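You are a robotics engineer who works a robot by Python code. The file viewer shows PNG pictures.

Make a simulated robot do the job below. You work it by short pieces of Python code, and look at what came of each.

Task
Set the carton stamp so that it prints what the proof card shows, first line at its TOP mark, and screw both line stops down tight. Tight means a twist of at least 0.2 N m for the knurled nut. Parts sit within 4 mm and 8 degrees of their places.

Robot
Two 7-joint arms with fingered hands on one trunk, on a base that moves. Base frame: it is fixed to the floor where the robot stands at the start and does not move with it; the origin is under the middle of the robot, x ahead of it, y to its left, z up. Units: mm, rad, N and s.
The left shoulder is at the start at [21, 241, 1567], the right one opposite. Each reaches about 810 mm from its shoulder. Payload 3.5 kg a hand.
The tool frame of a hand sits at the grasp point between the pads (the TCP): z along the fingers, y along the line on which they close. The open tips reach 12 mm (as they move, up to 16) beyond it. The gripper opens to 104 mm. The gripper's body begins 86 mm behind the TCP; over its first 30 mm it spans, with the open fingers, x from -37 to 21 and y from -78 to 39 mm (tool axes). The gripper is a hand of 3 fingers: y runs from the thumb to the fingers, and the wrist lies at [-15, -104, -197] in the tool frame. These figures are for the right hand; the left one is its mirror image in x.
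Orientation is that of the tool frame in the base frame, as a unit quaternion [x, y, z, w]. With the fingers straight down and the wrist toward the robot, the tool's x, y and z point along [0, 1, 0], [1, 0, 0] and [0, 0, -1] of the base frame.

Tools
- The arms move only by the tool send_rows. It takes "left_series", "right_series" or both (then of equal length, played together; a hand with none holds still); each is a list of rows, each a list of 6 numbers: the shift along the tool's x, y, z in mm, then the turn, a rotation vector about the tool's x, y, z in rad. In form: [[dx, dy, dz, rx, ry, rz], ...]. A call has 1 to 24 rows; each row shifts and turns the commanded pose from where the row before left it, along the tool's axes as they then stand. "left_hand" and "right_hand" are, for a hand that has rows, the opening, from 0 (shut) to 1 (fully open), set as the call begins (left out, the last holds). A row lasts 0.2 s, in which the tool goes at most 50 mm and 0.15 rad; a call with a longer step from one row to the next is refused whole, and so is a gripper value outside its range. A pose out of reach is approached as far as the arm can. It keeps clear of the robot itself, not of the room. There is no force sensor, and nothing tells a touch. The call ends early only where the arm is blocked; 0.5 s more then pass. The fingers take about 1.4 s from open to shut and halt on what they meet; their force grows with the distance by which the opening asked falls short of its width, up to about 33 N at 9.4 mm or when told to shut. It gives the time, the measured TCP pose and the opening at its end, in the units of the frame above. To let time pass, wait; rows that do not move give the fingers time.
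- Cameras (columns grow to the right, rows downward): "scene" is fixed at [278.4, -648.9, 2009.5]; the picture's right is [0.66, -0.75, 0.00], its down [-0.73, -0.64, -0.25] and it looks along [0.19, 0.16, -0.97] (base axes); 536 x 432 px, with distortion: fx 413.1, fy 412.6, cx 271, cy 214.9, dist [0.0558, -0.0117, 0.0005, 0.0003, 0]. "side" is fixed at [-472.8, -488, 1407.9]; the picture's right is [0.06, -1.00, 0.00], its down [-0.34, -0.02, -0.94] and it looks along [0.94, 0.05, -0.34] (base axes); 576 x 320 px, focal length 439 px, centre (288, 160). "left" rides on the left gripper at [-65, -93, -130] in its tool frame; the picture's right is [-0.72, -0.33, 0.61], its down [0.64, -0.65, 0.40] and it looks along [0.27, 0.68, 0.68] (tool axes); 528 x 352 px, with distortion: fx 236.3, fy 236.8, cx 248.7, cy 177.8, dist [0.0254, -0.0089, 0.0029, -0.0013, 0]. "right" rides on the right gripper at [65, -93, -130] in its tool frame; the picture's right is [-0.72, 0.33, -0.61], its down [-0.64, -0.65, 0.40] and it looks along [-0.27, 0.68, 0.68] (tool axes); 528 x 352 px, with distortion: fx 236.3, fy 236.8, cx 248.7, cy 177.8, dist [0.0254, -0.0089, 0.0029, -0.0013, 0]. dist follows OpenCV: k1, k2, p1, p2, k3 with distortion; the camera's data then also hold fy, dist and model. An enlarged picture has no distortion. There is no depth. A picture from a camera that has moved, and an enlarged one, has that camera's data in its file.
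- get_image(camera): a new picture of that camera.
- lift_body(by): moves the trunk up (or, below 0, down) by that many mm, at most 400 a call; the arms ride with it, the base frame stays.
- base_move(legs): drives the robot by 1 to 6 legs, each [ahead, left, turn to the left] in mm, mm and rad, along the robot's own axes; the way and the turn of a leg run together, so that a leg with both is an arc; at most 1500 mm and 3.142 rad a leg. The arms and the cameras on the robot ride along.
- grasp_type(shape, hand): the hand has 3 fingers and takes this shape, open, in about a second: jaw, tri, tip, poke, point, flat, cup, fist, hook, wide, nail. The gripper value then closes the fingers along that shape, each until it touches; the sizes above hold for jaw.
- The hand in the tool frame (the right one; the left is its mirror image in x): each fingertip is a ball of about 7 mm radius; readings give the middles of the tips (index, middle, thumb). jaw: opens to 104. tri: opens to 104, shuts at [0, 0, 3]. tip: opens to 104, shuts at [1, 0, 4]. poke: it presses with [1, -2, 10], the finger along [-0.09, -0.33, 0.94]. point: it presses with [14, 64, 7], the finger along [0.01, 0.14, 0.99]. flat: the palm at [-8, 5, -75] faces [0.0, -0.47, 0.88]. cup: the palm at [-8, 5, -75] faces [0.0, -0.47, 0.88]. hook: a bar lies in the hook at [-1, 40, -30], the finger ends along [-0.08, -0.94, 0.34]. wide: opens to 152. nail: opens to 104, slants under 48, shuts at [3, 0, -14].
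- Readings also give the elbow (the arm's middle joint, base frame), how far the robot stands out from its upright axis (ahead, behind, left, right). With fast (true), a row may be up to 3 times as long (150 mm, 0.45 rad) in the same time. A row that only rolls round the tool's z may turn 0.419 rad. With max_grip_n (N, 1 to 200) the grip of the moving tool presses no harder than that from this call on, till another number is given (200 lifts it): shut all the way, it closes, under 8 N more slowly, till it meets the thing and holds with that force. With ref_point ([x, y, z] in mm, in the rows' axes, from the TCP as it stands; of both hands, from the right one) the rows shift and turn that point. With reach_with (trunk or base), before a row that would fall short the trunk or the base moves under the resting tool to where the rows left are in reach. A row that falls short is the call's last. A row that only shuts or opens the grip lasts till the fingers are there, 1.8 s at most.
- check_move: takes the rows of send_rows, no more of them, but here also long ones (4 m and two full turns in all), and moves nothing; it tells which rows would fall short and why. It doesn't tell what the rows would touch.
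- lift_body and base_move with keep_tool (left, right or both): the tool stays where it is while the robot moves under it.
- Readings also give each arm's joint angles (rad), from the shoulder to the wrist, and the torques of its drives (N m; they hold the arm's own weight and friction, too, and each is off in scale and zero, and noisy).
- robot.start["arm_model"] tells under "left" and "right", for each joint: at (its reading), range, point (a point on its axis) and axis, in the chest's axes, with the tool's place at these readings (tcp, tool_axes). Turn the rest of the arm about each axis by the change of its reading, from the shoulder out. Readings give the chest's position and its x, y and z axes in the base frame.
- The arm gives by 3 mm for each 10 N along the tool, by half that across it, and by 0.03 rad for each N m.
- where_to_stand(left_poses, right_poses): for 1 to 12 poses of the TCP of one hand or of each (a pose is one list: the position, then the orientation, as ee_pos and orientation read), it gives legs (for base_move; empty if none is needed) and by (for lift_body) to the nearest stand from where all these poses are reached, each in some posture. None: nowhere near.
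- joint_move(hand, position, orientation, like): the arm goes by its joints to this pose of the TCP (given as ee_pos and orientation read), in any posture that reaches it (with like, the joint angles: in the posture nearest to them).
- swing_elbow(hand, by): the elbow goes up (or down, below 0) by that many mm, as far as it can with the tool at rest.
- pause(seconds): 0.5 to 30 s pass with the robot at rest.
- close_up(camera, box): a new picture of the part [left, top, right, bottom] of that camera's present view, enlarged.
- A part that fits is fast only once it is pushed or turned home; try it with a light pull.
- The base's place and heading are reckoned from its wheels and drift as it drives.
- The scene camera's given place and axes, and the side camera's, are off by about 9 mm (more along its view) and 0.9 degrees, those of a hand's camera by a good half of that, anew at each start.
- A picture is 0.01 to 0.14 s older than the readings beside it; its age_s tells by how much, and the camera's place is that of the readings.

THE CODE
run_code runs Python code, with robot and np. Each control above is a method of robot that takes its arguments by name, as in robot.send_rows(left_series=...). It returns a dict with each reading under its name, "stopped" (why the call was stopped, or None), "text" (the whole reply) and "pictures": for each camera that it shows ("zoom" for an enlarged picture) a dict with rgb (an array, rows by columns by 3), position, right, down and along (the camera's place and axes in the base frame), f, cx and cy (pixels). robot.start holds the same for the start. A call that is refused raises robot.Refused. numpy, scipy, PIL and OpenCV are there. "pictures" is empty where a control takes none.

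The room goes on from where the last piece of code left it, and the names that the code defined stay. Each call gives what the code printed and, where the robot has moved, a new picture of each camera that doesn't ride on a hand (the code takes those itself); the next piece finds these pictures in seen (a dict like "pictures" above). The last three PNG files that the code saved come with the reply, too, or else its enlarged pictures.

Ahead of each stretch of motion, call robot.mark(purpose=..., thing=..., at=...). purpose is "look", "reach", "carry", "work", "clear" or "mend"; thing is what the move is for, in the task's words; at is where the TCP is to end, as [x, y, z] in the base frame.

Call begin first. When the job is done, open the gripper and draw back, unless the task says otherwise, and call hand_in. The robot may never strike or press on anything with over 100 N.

Request:
begin()

```text
The code runs in /workdir/runs/start0.
clock: 0.0
left_ee_pos: [284.0, -4.1, 1103.7]
left_orientation: [0.707, 0.707, 0.0, 0.001]
left_grip_width: 103.6
left_shape: jaw
left_fingertips: [[-6.1, 57.6, 2.8], [11.3, 59.1, 3.9], [0.3, -59.0, 1.7]]
left_joint angles: [0.068, 0.145, -1.087, 1.894, -0.445, -1.491, 1.075]
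left_joint torques: [3.83, -3.6, 0.81, 5.12, -0.43, 0.39, 0.06]
left_elbow: [54.5, 256.5, 1267.4]
right_ee_pos: [314.3, -471.7, 1121.1]
right_orientation: [0.707, 0.707, 0.0, 0.0]
right_grip_width: 103.6
right_shape: jaw
right_fingertips: [[6.4, 58.1, 3.6], [-10.6, 58.9, 3.8], [0.1, -59.4, 1.5]]
right_joint angles: [-0.314, 1.513, -0.567, 1.834, 0.143, -0.3, 1.384]
right_joint torques: [4.4, 11.16, 4.27, 1.27, 0.0, 0.25, -0.01]
right_elbow: [33.2, -539.2, 1526.1]
trunk travel left (down, up): [-661.0, 93.0]
robot x, y, heading: [1.4, -1.2, 0.0]
stands out: [390.0, 240.0, 326.0, 600.0]
chest position: [1.1, 0.1, 1567.5]
chest axes: [[1.0, 0.0, -0.0019], [0.0, 1.0, 0.0], [0.0019, 0.0, 1.0]]
at 0 s; pictures: scene, side
```

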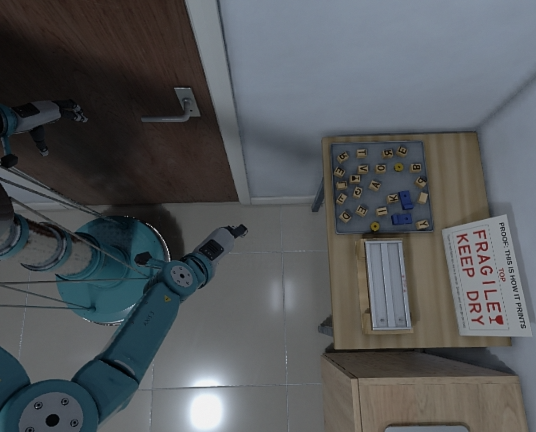

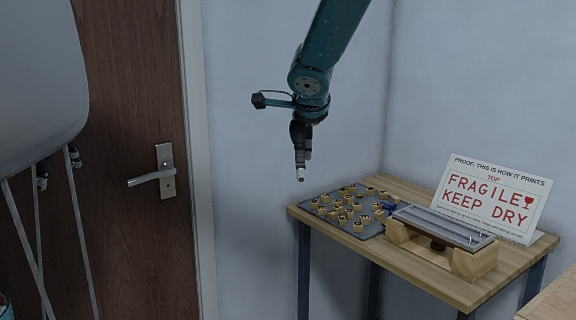

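```python
import json
print(robot.start.keys())
print(json.dumps(robot.start['arm_model'])[:3000])
r=robot.close_up(camera='scene',box=[320,130,450,240])
print(r['text'])
r2=robot.close_up(camera='scene',box=[330,225,450,345])
r3=robot.close_up(camera='scene',box=[430,205,536,345])
```

```text
dict_keys(['stopped', 'text', 'clock', 'left_ee_pos', 'left_orientation', 'left_grip_width', 'left_shape', 'left_fingertips', 'left_joint angles', 'left_joint torques', 'left_elbow', 'right_ee_pos', 'right_orientation', 'right_grip_width', 'right_shape', 'right_fingertips', 'right_joint angles', 'right_joint torques', 'right_elbow', 'trunk travel left (down, up)', 'robot x, y, heading', 'stands out', 'chest position', 'chest axes', 'pictures', 'arm_model'])
{"left": {"at": [0.06807, 0.14521, -1.08647, 1.89386, -0.44436, -1.48981, 1.07442], "range": [[-1.15192, 2.96706], [-0.40143, 2.56563], [-2.56563, 2.56563], [0.03491, 2.51327], [-2.86234, 2.86234], [-2.00713, 2.00713], [-3.00197, 3.00197]], "point": [[20.0, 173.5, 0.0], [20.0, 240.5, 0.0], [26.1, 253.6, -89.3], [53.9, 259.0, -300.5], [98.1, 176.9, -308.5], [179.0, 11.0, -266.4], [212.2, 11.0, -310.2]], "axis": [[0.0, -1.0, 0.0], [0.9977, 0.0, 0.0679], [-0.0672, -0.1447, 0.9872], [-0.8784, -0.4607, -0.1273], [-0.4274, 0.8763, -0.2223], [-0.7011, -0.4765, -0.5305], [-0.6035, 0.0002, 0.7974]], "slides": [false, false, false, false, false, false, false], "tcp": [283.9, -4.2, -463.4], "tool_axes": [[0.0, 1.0, -0.0003], [1.0, 0.0, 0.0021], [0.0021, -0.0003, -1.0]]}, "right": {"at": [-0.31381, 1.5125, -0.56636, 1.83452, 0.14347, -0.2995, 1.38405], "range": [[-1.15192, 2.96706], [-0.40143, 2.56563], [-2.56563, 2.56563], [0.03491, 2.51327], [-2.86234, 2.86234], [-2.00713, 2.00713], [-3.00197, 3.00197]], "point": [[20.0, -173.5, 0.0], [20.0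, -240.5, 0.0], [18.4, -330.8, -5.0], [32.9, -540.7, -38.9], [92.4, -542.3, -111.1], [209.7, -487.3, -249.1], [242.9, -487.3, -293.0]], "axis": [[0.0, -1.0, 0.0], [-0.9512, 0.0, 0.3087], [-0.018, -0.9983, -0.0555], [0.7704, -0.0492, 0.6356], [0.62, 0.2904, -0.7289], [0.7838, -0.1853, 0.5928], [0.6033, 0.0005, -0.7975]], "slides": [false, false, false, false, false, false, false], "tcp": [314.5, -472.1, -446.1], "tool_axes": [[-0.0006, 1.0, 0.0003], [1.0, 0.0006, 0.0019], [0.0019, 0.0003, -1.0]]}}
3.95 times; it has an f, cx and cy of its own
at 0 s; pictures: 002_zoom.png, 003_zoom.png, 004_zoom.png
```

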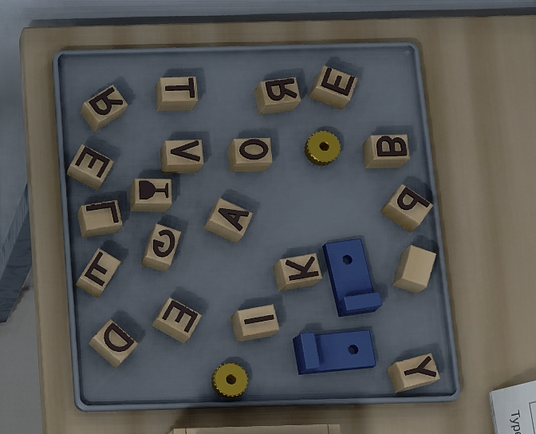

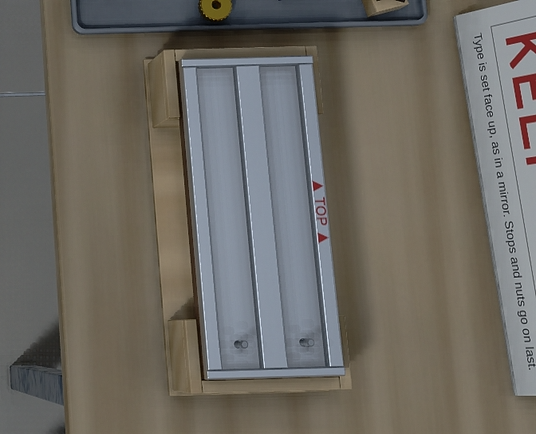

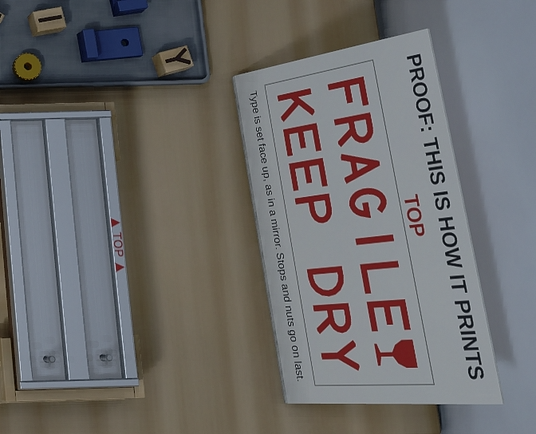

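```python
from PIL import Image
import cv2
def save(p,name,scale=1):
    im=Image.fromarray(np.asarray(p['rgb']).astype(np.uint8))
    if scale!=1: im=im.resize((int(im.width*scale),int(im.height*scale)),Image.LANCZOS)
    im.save(name)
def zoom(cam,box):
    r=robot.close_up(camera=cam,box=box)
    return r['pictures']['zoom']
Z={}
Z['s_tray']=zoom('side',[290,175,410,245])
Z['s_stamp']=zoom('side',[380,195,510,285])
Z['s_card']=zoom('side',[425,145,565,250])
for k in Z: 
    save(Z[k],k+'.png',2)
    print(k,{kk:(v if kk!='rgb' else np.shape(v)) for kk,v in Z[k].items()})
print({k:{kk:(v if kk!='rgb' else np.shape(v)) for kk,v in p.items()} for k,p in robot.start['pictures'].items()})
```

```text
s_tray {'position': array([-472.8, -488. , 1407.9]), 'right': array([ 0.0553, -0.9985,  0.    ]), 'down': array([-0.338 , -0.0187, -0.9409]), 'along': array([ 0.9395,  0.0521, -0.3386]), 'f': 2005.8, 'cx': 4.6, 'cy': -68.6, 'age_s': 0.039, 'rgb': (320, 576, 3)}
s_stamp {'position': array([-472.8, -488. , 1407.9]), 'right': array([ 0.0553, -0.9985,  0.    ]), 'down': array([-0.338 , -0.0187, -0.9409]), 'along': array([ 0.9395,  0.0521, -0.3386]), 'f': 1560.1, 'cx': -270.2, 'cy': -124.4, 'age_s': 0.039, 'rgb': (320, 576, 3)}
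s_card {'position': array([-472.8, -488. , 1407.9]), 'right': array([ 0.0553, -0.9985,  0.    ]), 'down': array([-0.338 , -0.0187, -0.9409]), 'along': array([ 0.9395,  0.0521, -0.3386]), 'f': 1337.2, 'cx': -301.7, 'cy': 45.7, 'age_s': 0.039, 'rgb': (320, 576, 3)}
{'scene': {'position': array([ 278.4, -648.9, 2009.5]), 'right': array([ 0.6593, -0.7518,  0.    ]), 'down': array([-0.7284, -0.6388, -0.2478]), 'along': array([ 0.1863,  0.1634, -0.9688]), 'f': 413.1, 'cx': 271.0, 'cy': 214.9, 'fy': 412.6, 'dist': array([ 0.0558, -0.0117,  0.0005,  0.0003,  0.    ]), 'model': 'radial', 'age_s': 0.039, 'rgb': (432, 536, 3)}, 'right': {'position': array([ 221.4, -407.4, 1249.4]), 'right': array([ 0.3275, -0.719 ,  0.6131]), 'down': array([-0.6527, -0.6412, -0.4035]), 'along': array([ 0.6831, -0.268 , -0.6793]), 'f': 236.3, 'cx': 248.7, 'cy': 177.8, 'fy': 236.8, 'dist': array([ 0.0254, -0.0089,  0.0029, -0.0013,  0.    ]), 'model': 'radial', 'age_s': 0.021, 'rgb': (352, 528, 3)}, 'left': {'position': array([ 189.2,  -68.5, 1232.9]), 'right': array([-0.3266, -0.7197, -0.6128]), 'down': array([-0.6531,  0.6405, -0.4041]), 'along': array([ 0.6832,  0.2682, -0.6792]), 'f': 236.3, 'cx': 248.7, 'cy': 177.8, 'fy': 236.8, 'dist': array([ 0.0254, -0.0089,  0.0029, -0.0013,  0.    ]), 'model': 'radial', 'age_s': 0.032, 'rgb': (352, 528, 3)}, 'side': {'position': array([-472.8, -488. , 1407.9]), 'right': array([ 0.0553, -0.9985,  0.    ]), 'down': array([-0.338 , -0.0187, -0.9409]), 'along': array([ 0.9395,  0.0521, -0.3386]), 'f': 438.8, 'cx': 288.0, 'cy': 160.0, 'age_s': 0.039, 'rgb': (320, 576, 3)}}
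at 0 s; pictures: s_tray.png, s_stamp.png, s_card.png
```

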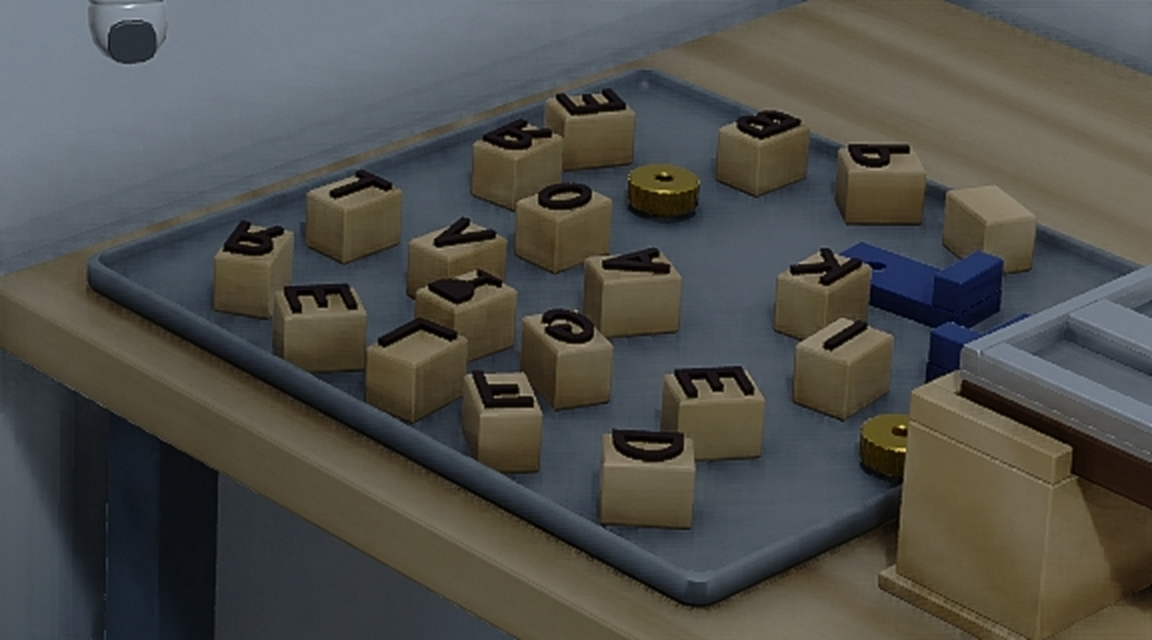

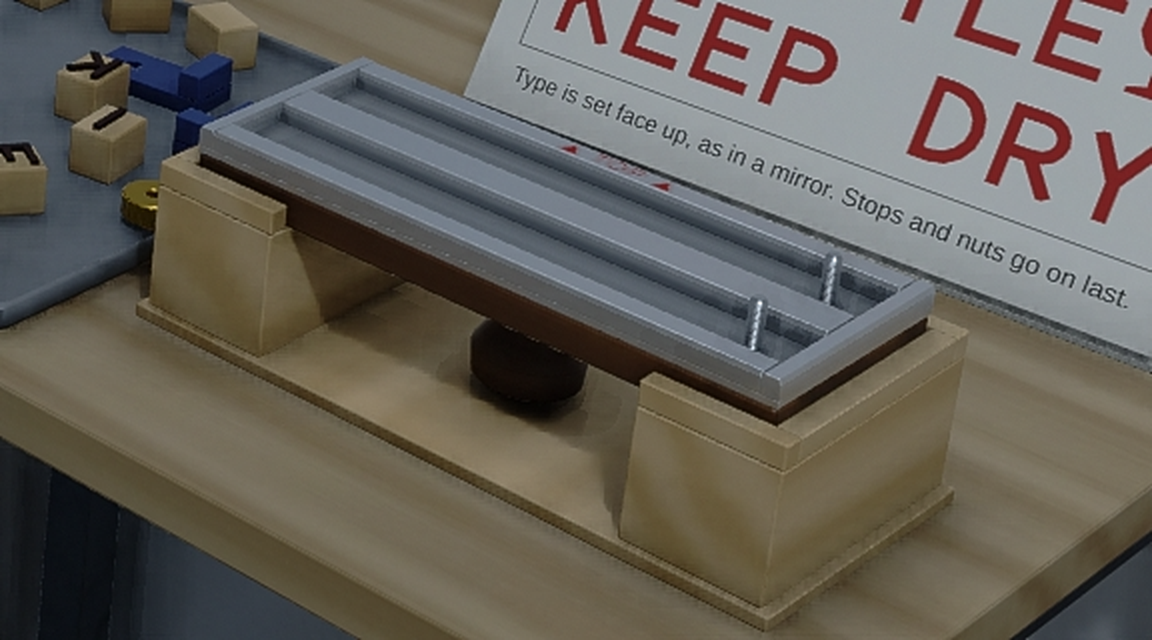

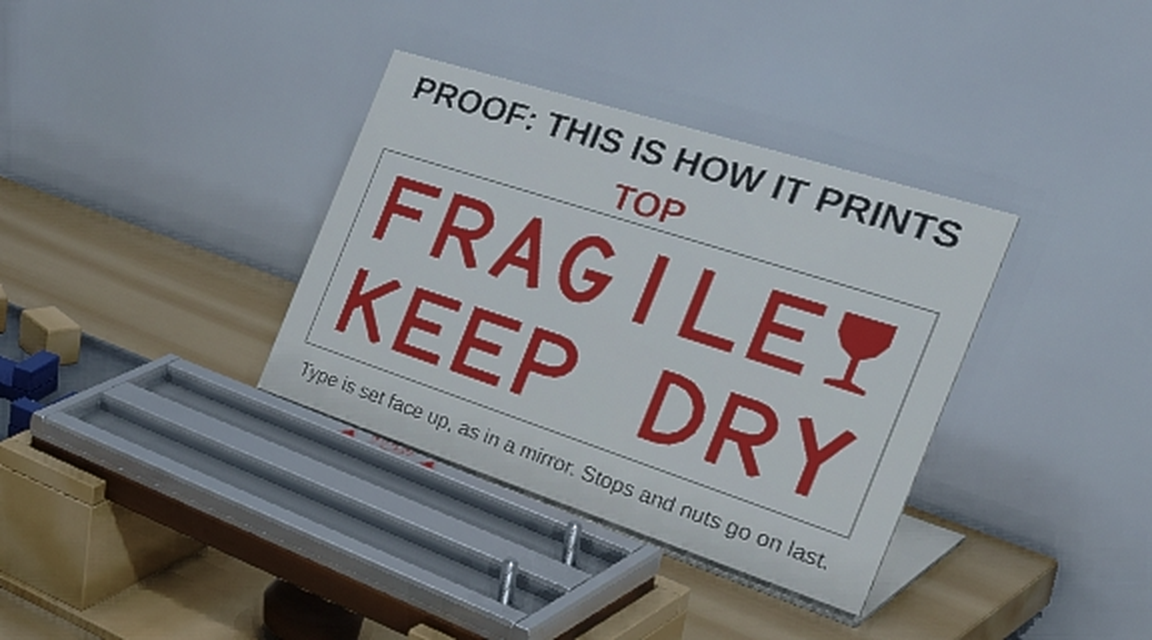

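```python
def mosaic(cam,box,tile=(89,72)):
    # stitch 6x zooms into one undistorted picture
    l,t,r,b=box
    out=[]
    xs=np.arange(l,r,tile[0]-12); ys=np.arange(t,b,tile[1]-12)
    for y in ys:
        for x in xs:
            out.append(zoom(cam,[int(x),int(y),int(x+tile[0]),int(y+tile[1])]))
    return out
def K(p): return np.array([[p['f'],0,p['cx']],[0,p.get('fy',p['f']),p['cy']],[0,0,1.]])
def Rm(p): return np.array([p['right'],p['down'],p['along']])
def proj(p,X):
    X=np.atleast_2d(np.array(X,float))
    c=(X-p['position'])@Rm(p).T
    x=c[:,0]/c[:,2]; y=c[:,1]/c[:,2]
    if 'dist' in p and p['dist'] is not None:
        k1,k2,p1,p2,k3=p['dist']; r2=x*x+y*y; g=1+k1*r2+k2*r2**2+k3*r2**3
        x,y=x*g+2*p1*x*y+p2*(r2+2*x*x), y*g+p1*(r2+2*y*y)+2*p2*x*y
    return np.stack([x*p['f']+p['cx'],y*p.get('fy',p['f'])+p['cy']],1)
def ray(p,uv):
    uv=np.atleast_2d(np.array(uv,float))
    if 'dist' in p and p['dist'] is not None:
        n=cv2.undistortPoints(uv.reshape(-1,1,2),K(p),np.array(p['dist'])).reshape(-1,2)
    else:
        n=np.stack([(uv[:,0]-p['cx'])/p['f'],(uv[:,1]-p['cy'])/p.get('fy',p['f'])],1)
    d=np.c_[n,np.ones(len(n))]@Rm(p)
    return d/np.linalg.norm(d,axis=1)[:,None]
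def onz(p,uv,z):
    d=ray(p,uv); t=(z-p['position'][2])/d[:,2]
    return p['position']+d*t[:,None]
def tri(obs):
    A=np.zeros((3,3));b=np.zeros(3)
    for p,uv in obs:
        d=ray(p,uv)[0];M=np.eye(3)-np.outer(d,d);A+=M;b+=M@p['position']
    X=np.linalg.solve(A,b)
    res=[np.linalg.norm((np.eye(3)-np.outer(ray(p,uv)[0],ray(p,uv)[0]))@(X-p['position'])) for p,uv in obs]
    return X,res
def stitch(ps,f,box):
    # all same orientation; render to virtual pinhole with focal f; box in normalised*f coordinates
    x0,y0,x1,y1=box
    W,H=int(x1-x0),int(y1-y0)
    acc=np.zeros((H,W,3));w=np.zeros((H,W))
    uu,vv=np.meshgrid(np.arange(W),np.arange(H))
    for p in ps:
        im=np.asarray(p['rgb']).astype(np.float32)
        mx=((uu+x0)/f*p['f']+p['cx']).astype(np.float32); my=((vv+y0)/f*p['f']+p['cy']).astype(np.float32)
        a=cv2.remap(im,mx,my,cv2.INTER_CUBIC)
        ww=np.clip(np.minimum(np.minimum(mx,im.shape[1]-1-mx),np.minimum(my,im.shape[0]-1-my))-2,0,40)
        acc+=a*ww[...,None];w+=ww
    img=np.clip(acc/np.maximum(w,1e-6)[...,None],0,255).astype(np.uint8)
    q={k:ps[0][k] for k in ['position','right','down','along']}
    q.update(f=f,cx=-x0,cy=-y0,rgb=img)
    return q
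ps=mosaic('scene',[325,130,440,240])
f=413.1*8
TR=stitch(ps,f,[(325-271)*8,(133-215)*8,(440-271)*8,(240-215)*8])
def bright(img,g=1.6): return np.clip(np.asarray(img).astype(float)*g,0,255).astype(np.uint8)
Image.fromarray(bright(TR['rgb'])).save('tray.png')
ps2=mosaic('scene',[350,230,425,345])
ST=stitch(ps2,f,[(350-271)*8,(228-215)*8,(425-271)*8,(342-215)*8])
Image.fromarray(bright(ST['rgb'],1.4)).save('stamp.png')
print(ps[0]['f'],ps[0]['cx'],ps[0]['cy'])
```

```text
2493.0 -323.3 511.6
at 0 s; pictures: tray.png, stamp.png
```

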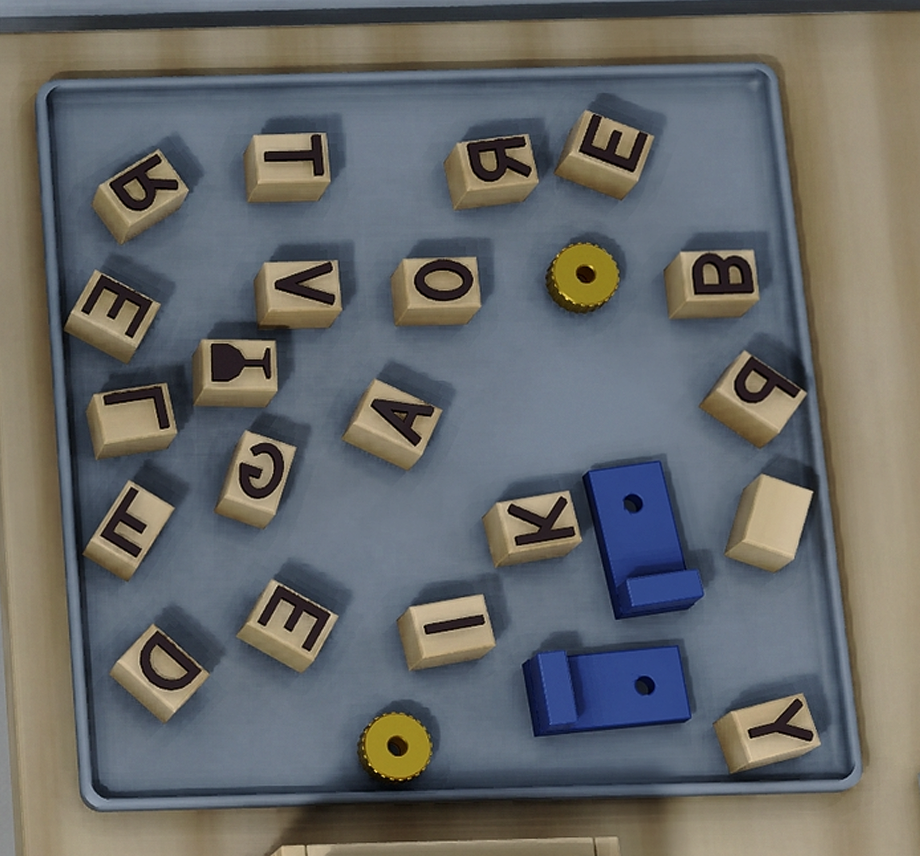

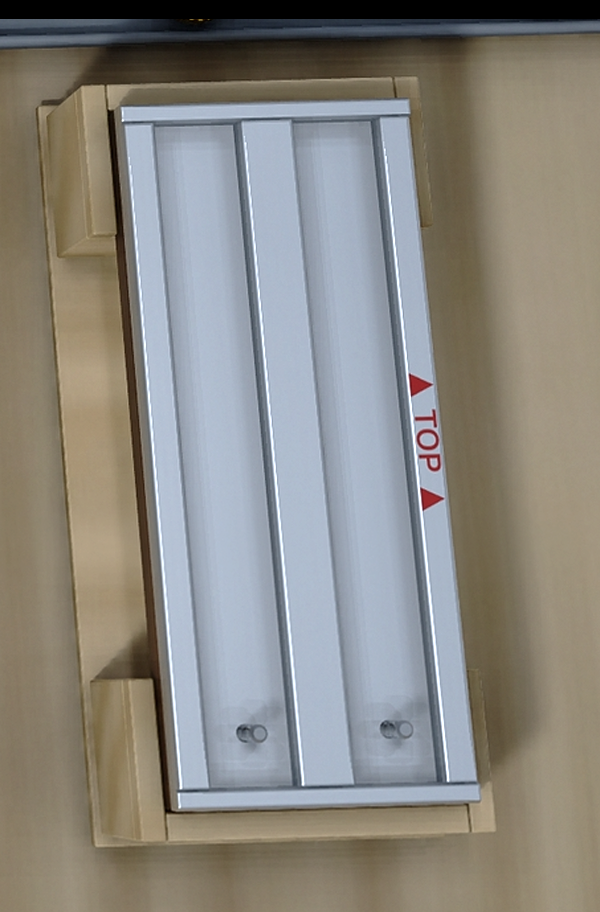

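```python
ps3=mosaic('side',[280,170,430,255],tile=(96,53))
SD1=stitch(ps3,438.8*8,[(282-288)*8,(172-160)*8,(432-288)*8,(254-160)*8])
Image.fromarray(bright(SD1['rgb'],1.7)).save('sd1.png')
ps4=mosaic('side',[375,190,530,318],tile=(96,53)) if False else None
ps4=[zoom('side',[x,y,x+96,y+53]) for x in (372,440) for y in (190,230,266)]
SD2=stitch(ps4,438.8*8,[(374-288)*8,(192-160)*8,(534-288)*8,(317-160)*8])
Image.fromarray(bright(SD2['rgb'],1.7)).save('sd2.png')
```

```text
at 0 s; pictures: sd1.png, sd2.png
```

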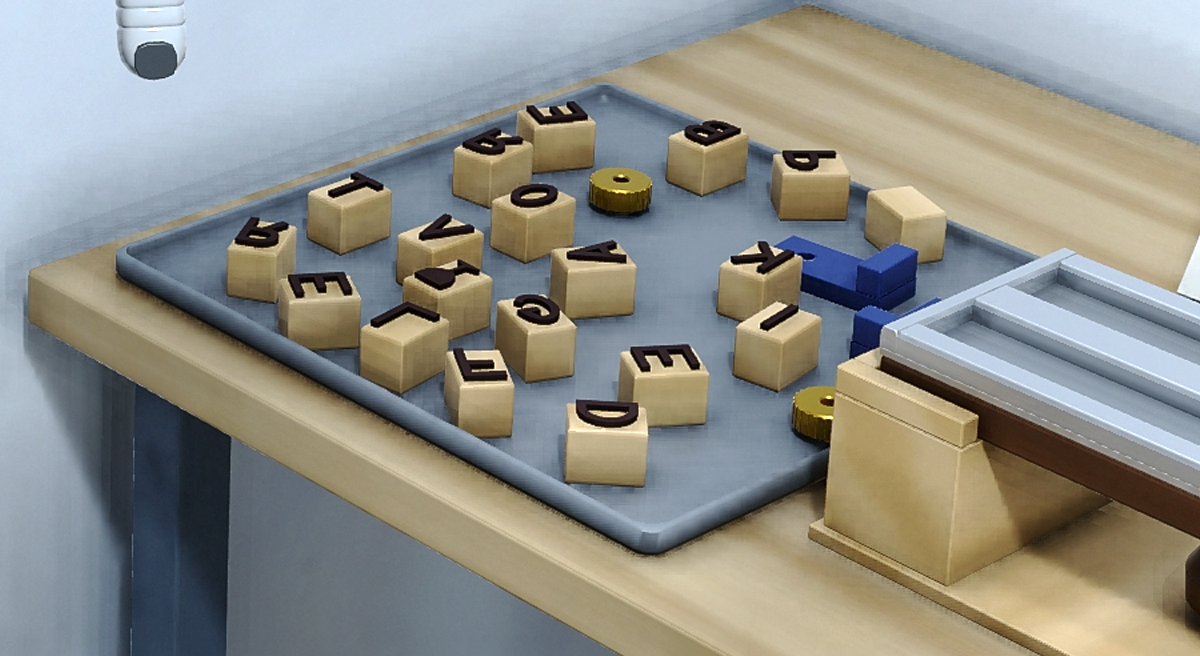

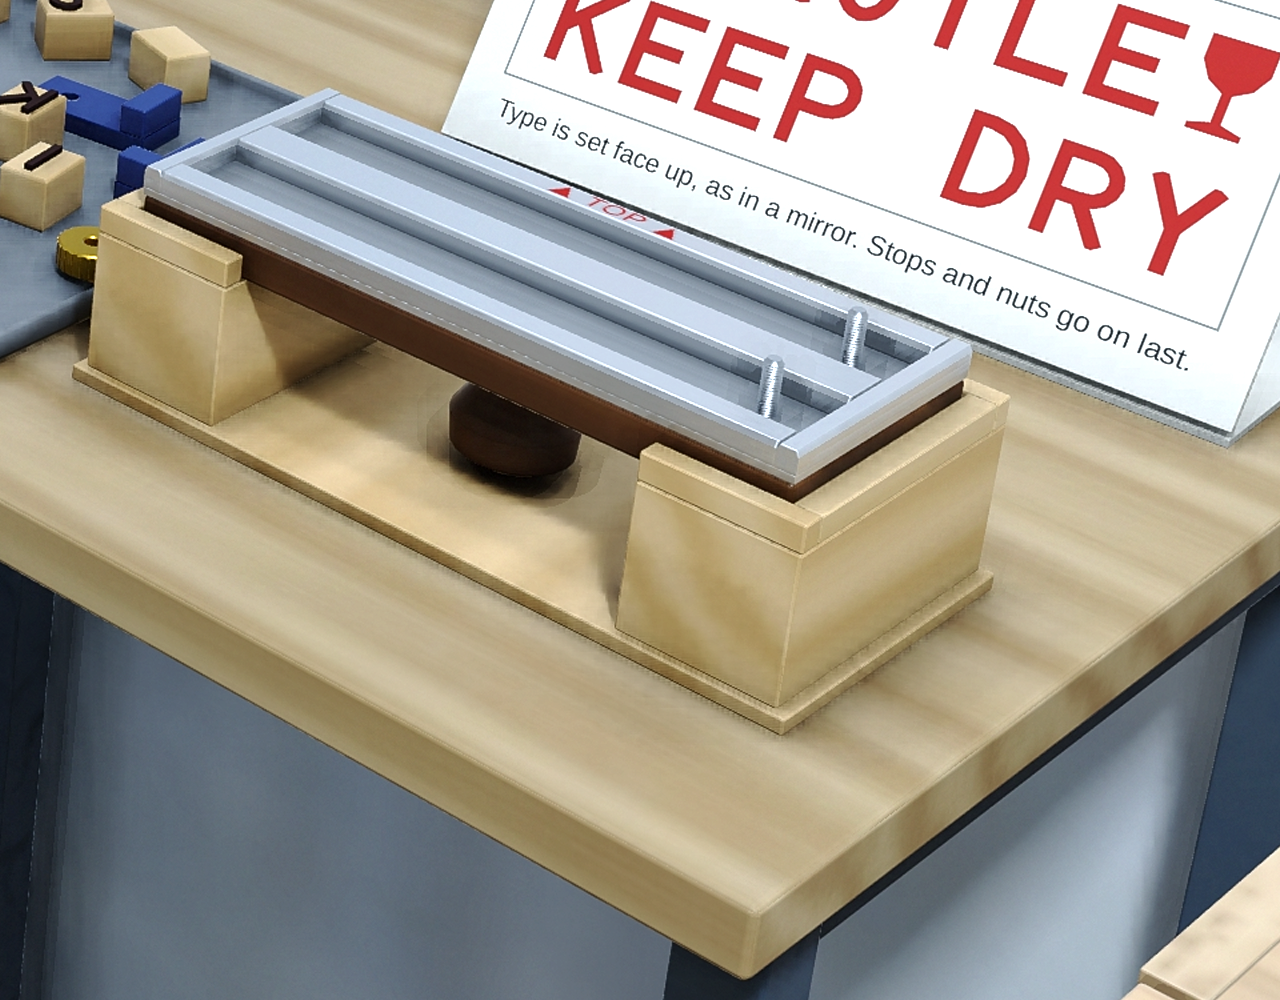

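```python
S0=robot.start['pictures']
pairs={
'nut1hole':((TR,(585,274)),(SD1,(621,178))),
'nut2hole':((TR,(398,746)),(SD1,(828,401))),
'O':((TR,(443,280)),(SD1,(534,194))),
'trayNW':((TR,(42,86)),(SD1,(120,250))),
'trayNE':((TR,(771,68)),(SD1,(602,86))),
'traySW':((TR,(88,798)),(SD1,(650,534))),
'stampNW':((ST,(123,107)),(SD2,(146,168))),
'stampNE':((ST,(409,100)),(SD2,(332,89))),
'stampSW':((ST,(178,807)),(SD2,(797,455))),
'stampSE':((ST,(480,799)),(SD2,(971,346))),
'stud1':((ST,(259,733)),(SD2,(774,358))),
'stud2':((ST,(404,729)),(SD2,(857,310))),
'baseSW':((ST,(95,845)),(SD2,(783,718))),
'baseNW':((ST,(38,107)),(SD2,(74,367))),
'tri1':((ST,(432,384)),(SD2,(568,186))),
'tri2':((ST,(443,498)),(SD2,(673,229))),
}
for k,v in pairs.items():
    X,res=tri(v);print(k,X.round(1),np.round(res,1))
for n,uv in dict(tNW=(322,137),tNE=(478,131),tSW=(334,349),tSE=(510,345),cabNW=(325,355),cabN=(357,378),cabNE=(519,375), door=(236,200)).items():
    print(n,onz(S0['scene'],uv,830).round(0),onz(S0['scene'],uv,0).round(0))
save(S0['right'],'r.png',2);save(S0['left'],'l.png',2);save(S0['scene'],'sc.png',2)
```

```text
nut1hole [ 885.1 -647.3  802.1] [6.1 6.1]
nut2hole [ 688.5 -705.6  802.2] [3.8 3.8]
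O [ 841.4 -607.6  813.7] [5.8 5.8]
trayNW [ 808.  -439.4  800.6] [6.8 6.8]
trayNE [1008.8 -650.9  792.3] [6.6 6.6]
traySW [ 597.9 -631.3  796.9] [4.3 4.3]
stampNW [ 614.2 -708.5  869.1] [2.8 2.8]
stampNE [ 682.1 -783.9  868.5] [4.3 4.3]
stampSW [ 439.7 -867.5  868.1] [2. 2.]
stampSE [ 508.  -942.3  867.7] [2.5 2.5]
stud1 [ 474.4 -870.8  880.4] [1.9 1.9]
stud2 [ 507.2 -906.5  879.5] [2.1 2.1]
baseSW [ 420.9 -868.   791.3] [2. 2.]
baseNW [ 616.1 -689.4  790.9] [3.7 3.7]
tri1 [ 607.7 -847.7  869.3] [2.7 2.7]
tri2 [ 579.3 -873.7  868.8] [2.7 2.7]
tNW [[ 796. -404.  830.]] [[1160. -232.    0.]]
tNE [[1123. -751.  830.]] [[1716. -823.    0.]]
tSW [[ 336. -825.  830.]] [[ 376. -949.    0.]]
tSE [[  656. -1167.   830.]] [[  922. -1532.     0.]]
cabNW [[ 308. -816.  830.]] [[ 329. -934.    0.]]
cabN [[ 320. -916.  830.]] [[  349. -1104.     0.]]
cabNE [[  608. -1224.   830.]] [[  840. -1629.     0.]]
door [[ 471. -342.  830.]] [[ 607. -125.    0.]]
at 0 s; pictures: r.png, l.png, sc.png
```

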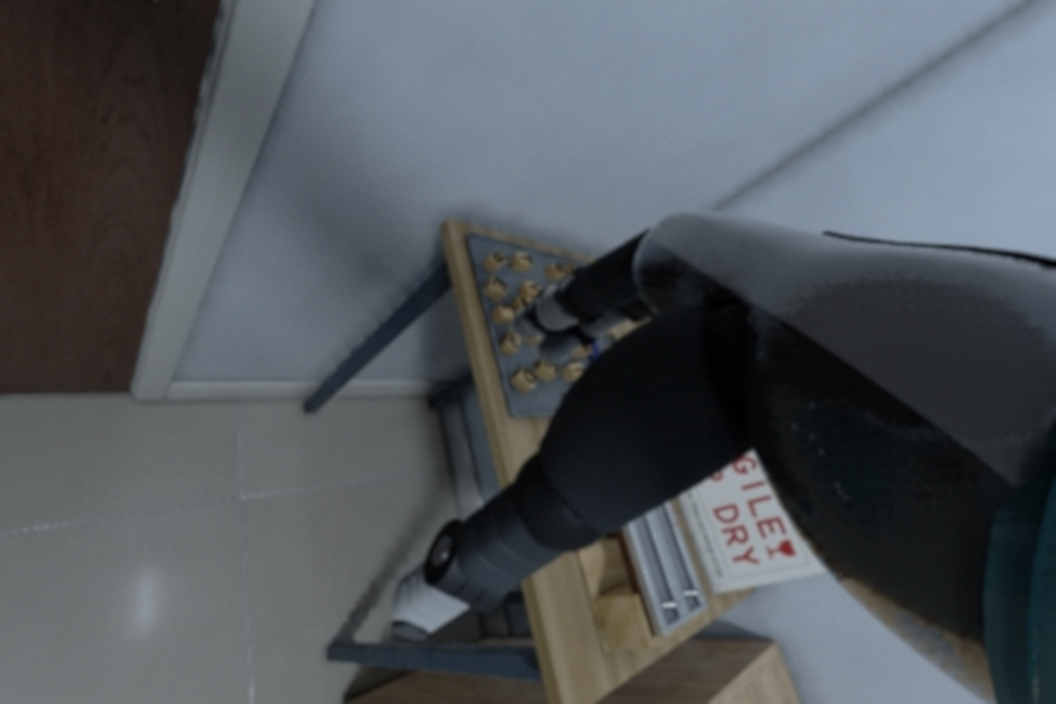

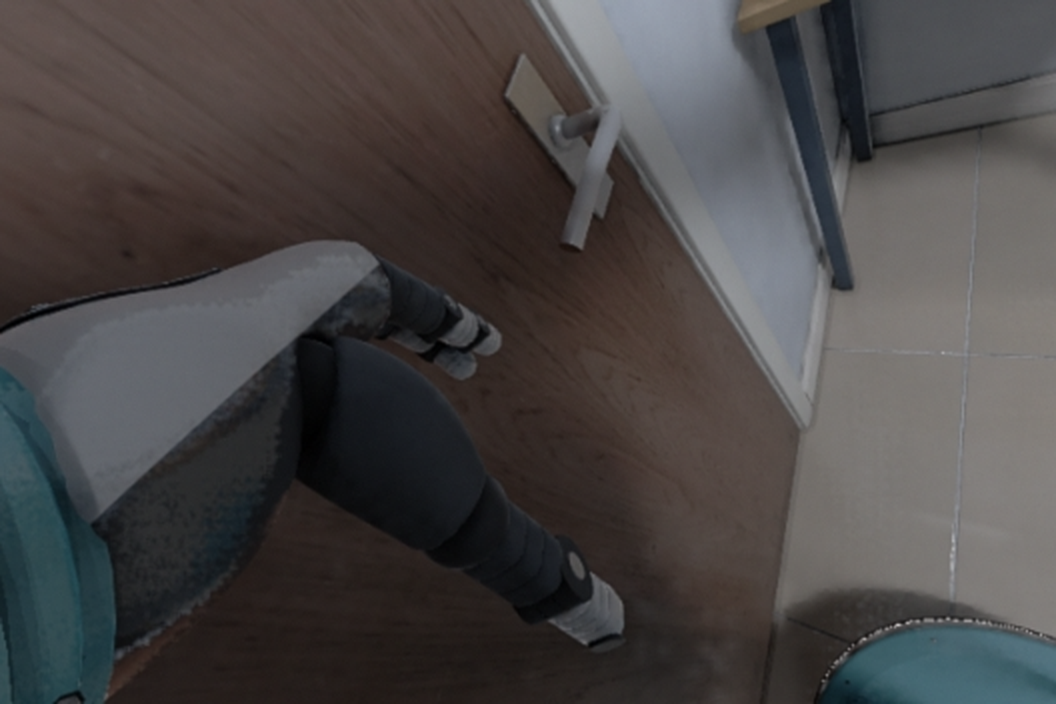

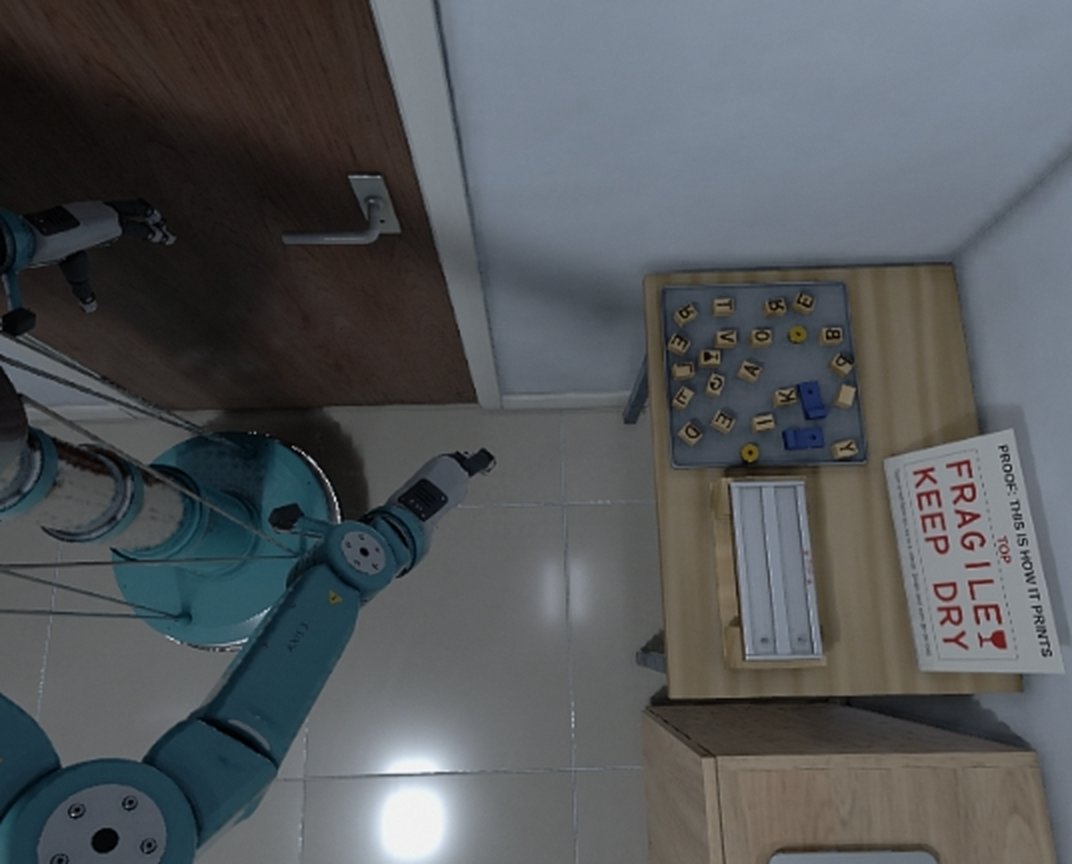

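```python
from scipy.optimize import least_squares
from scipy.spatial.transform import Rotation as Rot
def adj(p,d):
    q=dict(p); R=Rot.from_rotvec(d[3:6]).as_matrix()
    M=Rm(p); u,s,vt=np.linalg.svd(M); M=u@vt
    q['position']=np.array(p['position'])+d[:3]
    q['right'],q['down'],q['along']=(R@M.T).T
    return q
names=list(pairs)
def resid(x):
    ds,dd=x[:6],x[6:12]; P=x[12:].reshape(-1,3); r=[]
    for n,X in zip(names,P):
        (a,ua),(b,ub)=pairs[n]
        s=4 if n.startswith('tray') else 1.5
        r+=list((proj(adj(a,ds),X)[0]-ua)/s)+list((proj(adj(b,dd),X)[0]-ub)/s)
    r+=list(ds[:3]/6)+list(ds[3:]/0.01)+list(dd[:3]/6)+list(dd[3:]/0.01)
    D=dict(zip(names,P))
    for g in (['stampNW','stampNE','stampSW','stampSE','tri1','tri2'],['nut1hole','nut2hole'],['trayNW','trayNE','traySW'],['baseSW','baseNW'],['stud1','stud2']):
        z=np.array([D[k][2] for k in g]); r+=list((z-z.mean())/0.5)
    return np.array(r)
x0=np.r_[np.zeros(12),np.concatenate([tri(pairs[n])[0] for n in names])]
sol=least_squares(resid,x0)
dS,dD=sol.x[:6],sol.x[6:12]
print(dS.round(4),dD.round(4),sol.cost)
PT=dict(zip(names,sol.x[12:].reshape(-1,3)))
TH=np.radians(-47.5)
def toUV(X,th=None):
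    th=TH if th is None else th
    X=np.array(X,float);c,s=np.cos(th),np.sin(th)
    return np.stack([X[...,0]*c+X[...,1]*s,-X[...,0]*s+X[...,1]*c,X[...,2]],-1)
def frUV(X,th=None):
    return toUV(X,-(TH if th is None else th))
for n in names: print(n,PT[n].round(1),toUV(PT[n]).round(1))
def ortho(p,z,u0,u1,v0,v1,s=4,g=1.6,grid=None):
    # robot's view: u up, v left
    W=int((v1-v0)*s);H=int((u1-u0)*s)
    cc,rr=np.meshgrid(np.arange(W),np.arange(H))
    X=frUV(np.stack([u1-rr/s,v1-cc/s,np.full(cc.shape,z,float)],-1)).reshape(-1,3)
    uv=proj(p,X).reshape(H,W,2).astype(np.float32)
    im=bright(cv2.remap(np.asarray(p['rgb']).astype(np.uint8),uv[...,0],uv[...,1],cv2.INTER_CUBIC),g).copy()
    if grid:
        for u in np.arange(np.ceil(u0/grid)*grid,u1,grid):
            r=int((u1-u)*s);cv2.line(im,(0,r),(12,r),(255,0,0),1);cv2.putText(im,str(int(u)),(14,r+4),0,0.4,(255,0,0),1)
        for v in np.arange(np.ceil(v0/grid)*grid,v1,grid):
            c=int((v1-v)*s);cv2.line(im,(c,0),(c,12),(255,0,0),1);cv2.putText(im,str(int(v)),(c-12,24),0,0.4,(255,0,0),1)
    return im
TRa=adj(TR,dS);STa=adj(ST,dS);SD1a=adj(SD1,dD);SD2a=adj(SD2,dD)
Image.fromarray(ortho(TRa,PT['O'][2]-2,840,1170,-10,340,3.2,grid=20)).save('o1.png')
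Image.fromarray(ortho(STa,PT['tri1'][2],920,1060,-290,-10,4,1.3,grid=20)).save('o2.png')
save(zoom('scene',[330,340,536,432]),'cab.png',1)
```

```text
[ 2.7389e+00  3.3904e+00 -2.6818e+00 -3.5000e-03  1.7000e-03 -1.2100e-02] [-2.7389e+00 -3.3906e+00  2.6819e+00  2.6000e-03 -2.5000e-03  3.8000e-03] 9.607596797212908
nut1hole [ 882.4 -649.7  807.8] [1075.1  211.7  807.8]
nut2hole [ 686.5 -706.9  807.7] [985.   28.5 807.7]
O [ 839.5 -609.9  819. ] [1016.8  206.9  819. ]
trayNW [ 810.6 -441.7  801.7] [873.3 299.2 801.7]
trayNE [1002.5 -653.6  801.5] [1159.2  297.6  801.5]
traySW [ 597.3 -632.7  801.6] [870.   13.  801.6]
stampNW [ 612.6 -709.5  874.2] [936.9 -27.7 874.2]
stampNE [ 679.1 -784.7  874.3] [1037.3  -29.4  874.3]
stampSW [ 437.1 -866.8  874. ] [ 934.4 -263.3  874. ]
stampSE [ 504.2 -941.2  874.1] [1034.6 -264.1  874.1]
stud1 [ 471.9 -870.3  885.8] [ 960.5 -240.   885.8]
stud2 [ 503.9 -905.7  885.6] [1008.2 -240.3  885.6]
baseSW [ 418.8 -867.4  796.5] [ 922.5 -277.2  796.5]
baseNW [ 614.6 -690.5  796.2] [924.3 -13.4 796.2]
tri1 [ 604.9 -847.8  874.6] [1033.8 -126.8  874.6]
tri2 [ 576.2 -873.5  874.4] [1033.3 -165.3  874.4]
at 0 s; pictures: o1.png, o2.png, cab.png
```

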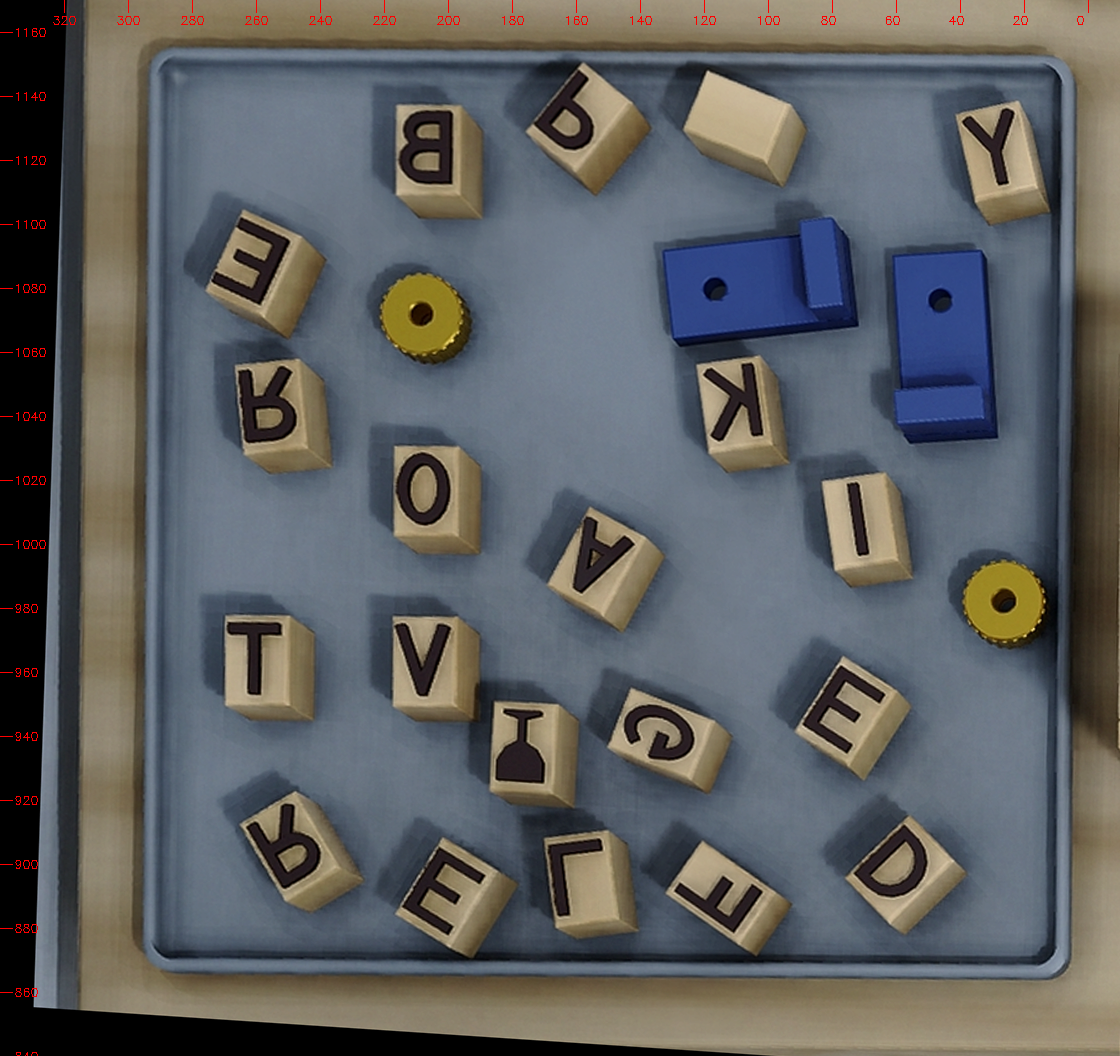

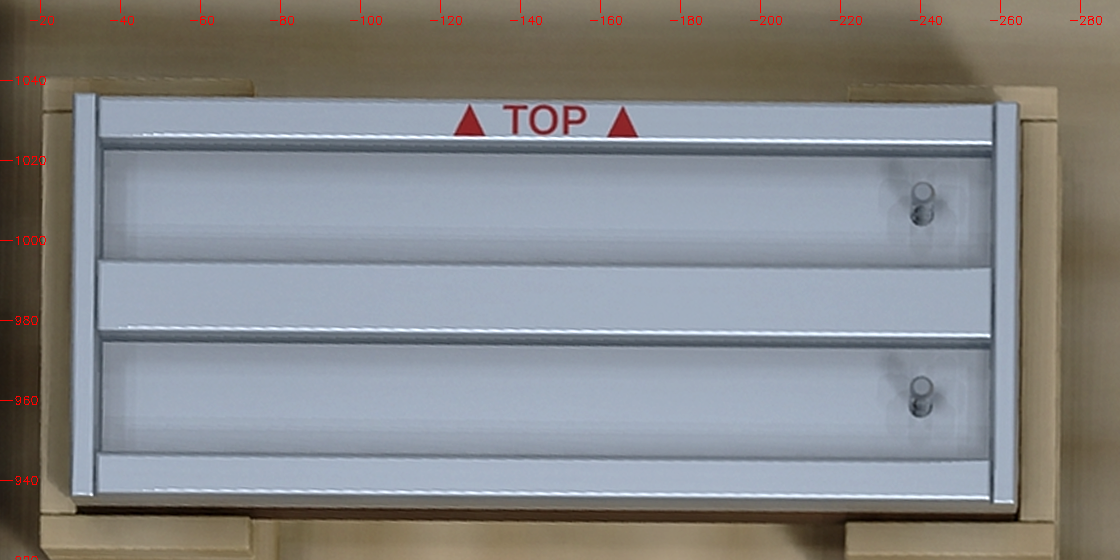

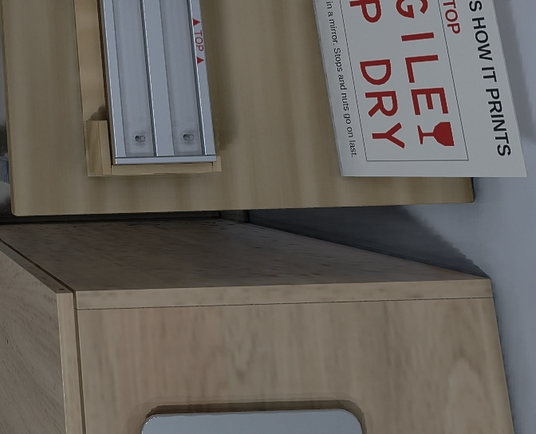

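```python
from scipy.ndimage import map_coordinates, gaussian_filter
from scipy.spatial import ConvexHull
# (u,v,up heading in deg from +u, ccw)
def px2uv(c,r): return 1170-r/3.2, 340-c/3.2
B0={'B':(428,150,0),'P':(572,116,140),'blank':(738,115,65),'Y':(996,151,10),'E1':(254,262,-30),'R2':(273,405,185),'O':(425,490,0),'K':(733,402,6),'I':(858,519,186),
'A':(595,556,150),'T':(256,660,0),'V':(424,660,0),'glass':(522,745,180),'G':(662,730,65),'E3':(842,707,147),'R1':(286,845,212),'E2':(446,888,149),'L':(580,873,186),'F':(720,889,238),'D':(895,866,135)}
BL={k:np.array([*px2uv(c,r),np.radians(a)]) for k,(c,r,a) in B0.items()}
def boxpts(b,dim,z0):
    L,W,H=dim;c,s=np.cos(b[2]),np.sin(b[2])
    P=np.array([[i*L/2,j*W/2,k*H] for k in (0,1) for i,j in ((1,1),(1,-1),(-1,-1),(-1,1))])
    return np.c_[b[0]+c*P[:,0]-s*P[:,1],b[1]+s*P[:,0]+c*P[:,1],z0+P[:,2]]
def woodness(p):
    im=gaussian_filter(np.asarray(p['rgb']).astype(float),(0.8,0.8,0))
    return (im[...,0]-im[...,2])
def edge_search(ch,a,b,n,rng,sign=0,ts=None,minG=1.0):
    # returns sub-pixel edge points near segment a-b
    t=np.linspace(0.18,0.82,n) if ts is None else ts
    d=(b-a)/np.linalg.norm(b-a);nn=np.array([d[1],-d[0]])
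    s=np.arange(-rng,rng+.01,0.25);out=[]
    for tt in t:
        c=a+(b-a)*tt;Q=c+s[:,None]*nn
        if Q.min()<1 or Q[:,0].max()>ch.shape[1]-2 or Q[:,1].max()>ch.shape[0]-2: continue
        v=map_coordinates(ch,[Q[:,1],Q[:,0]],order=1)
        g=np.gradient(gaussian_filter(v,2))*4
        g=np.abs(g) if sign==0 else g*sign
        i=np.argmax(g)
        if 0<i<len(s)-1 and g[i]>minG: out.append(Q[i])
    return np.array(out).reshape(-1,2)
def linedist(a,b,Q):
    d=(b-a)/np.linalg.norm(b-a);return (Q-a)@np.array([d[1],-d[0]])
dim=np.array([28,20,21.]);z0=796.5
keys=list(BL)
wTR=woodness(TRa);wSD=woodness(SD1a)
sideok=['E1','B','P','blank','T','R1','O','A','G','I','D','F','L','E2','E3']
for it,rng in enumerate([7,4,3]):
    obs=[]
    for ki,k in enumerate(keys):
        for p,ch,ci in ((TRa,wTR,0),(SD1a,wSD,1)):
            if ci==1 and (k not in sideok or it==0): continue
            uv=proj(p,frUV(boxpts(BL[k],dim,z0)));h=ConvexHull(uv).vertices
            for i,j in zip(h,np.roll(h,-1)):
                if ci==1 and i>3 and j>3: continue
                Q=edge_search(ch,uv[i],uv[j],7,rng+(3 if ci else 0),-1,minG=2)
                if len(Q): obs.append((ki,ci,i,j,Q))
    def rs(x):
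        bl=x[:60].reshape(-1,3);d=x[60:63];z=x[63];cams=[TRa,adj(SD1a,np.r_[0,0,0,x[64:67]])];r=[];cache={}
        for ki,ci,i,j,Q in obs:
            if (ki,ci) not in cache: cache[ki,ci]=proj(cams[ci],frUV(boxpts(bl[ki],d,z)))
            uv=cache[ki,ci];r.append(linedist(uv[i],uv[j],Q))
        return np.concatenate(r+[[(z-796.5)*2],x[64:67]*300])
    s=least_squares(rs,np.r_[np.concatenate([BL[k] for k in keys]),dim,z0,0,0,0],loss='soft_l1',f_scale=0.5)
    for ki,k in enumerate(keys): BL[k]=s.x[3*ki:3*ki+3]
    dim=s.x[60:63];z0=s.x[63];print(dim,z0,s.x[64:67],np.median(np.abs(s.fun)))
for k in keys: print(k,BL[k][:2].round(1),np.degrees(BL[k][2]).round(1))
def drawbox(im,p,P,col=(255,0,0),sc=1):
    uv=proj(p,P)*sc+(sc-1)/2
    for i,j in [(0,1),(1,2),(2,3),(3,0),(4,5),(5,6),(6,7),(7,4),(0,4),(1,5),(2,6),(3,7)]:
        cv2.line(im,tuple((uv[i]*16).astype(int)),tuple((uv[j]*16).astype(int)),col,1,cv2.LINE_AA,4)
im=bright(TR['rgb']).copy();im2=bright(SD1['rgb']).copy()
for k in keys: drawbox(im,TRa,frUV(boxpts(BL[k],dim,z0)));drawbox(im2,SD1a,frUV(boxpts(BL[k],dim,z0)))
Image.fromarray(im).save('a.png');Image.fromarray(im2).save('b.png')
```

```text
[28.00620187 20.01643253 20.34871614] 796.5000000022402 [0. 0. 0.] 0.13487907543362226
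[27.84701754 19.90077207 20.33958466] 802.5164087288263 [-0.00359121 -0.00317373  0.00140905] 0.16885357434564252
[27.97953309 19.99038231 20.42661492] 796.8077857999929 [ 0.0008842   0.00108259 -0.00022165] 0.1623028857421081
B [1123.2  206.3] -0.2
P [1133.6  159.3] 140.8
blank [1133.5  109.9] 68.1
Y [1122.8   28.7] 12.3
E1 [1087.8  260.9] -24.8
R2 [1043.   255.4] 185.9
O [1016.6  207. ] -0.3
K [1043.7  110.7] 8.2
I [1007.2   71.5] 188.5
A [994.7 153.8] 151.4
T [963.8 259.7] 0.2
V [963.4 207.4] -0.4
glass [936.5 176.5] 176.7
G [940.8 133.6] 68.4
E3 [948.   75.9] 147.2
R1 [905.7 249.5] 210.6
E2 [891.3 200.8] 147.6
L [895.5 158.5] 187.6
F [891.2 115.1] 234.8
D [898.5  59.2] 133.8
at 0 s; pictures: a.png, b.png
```

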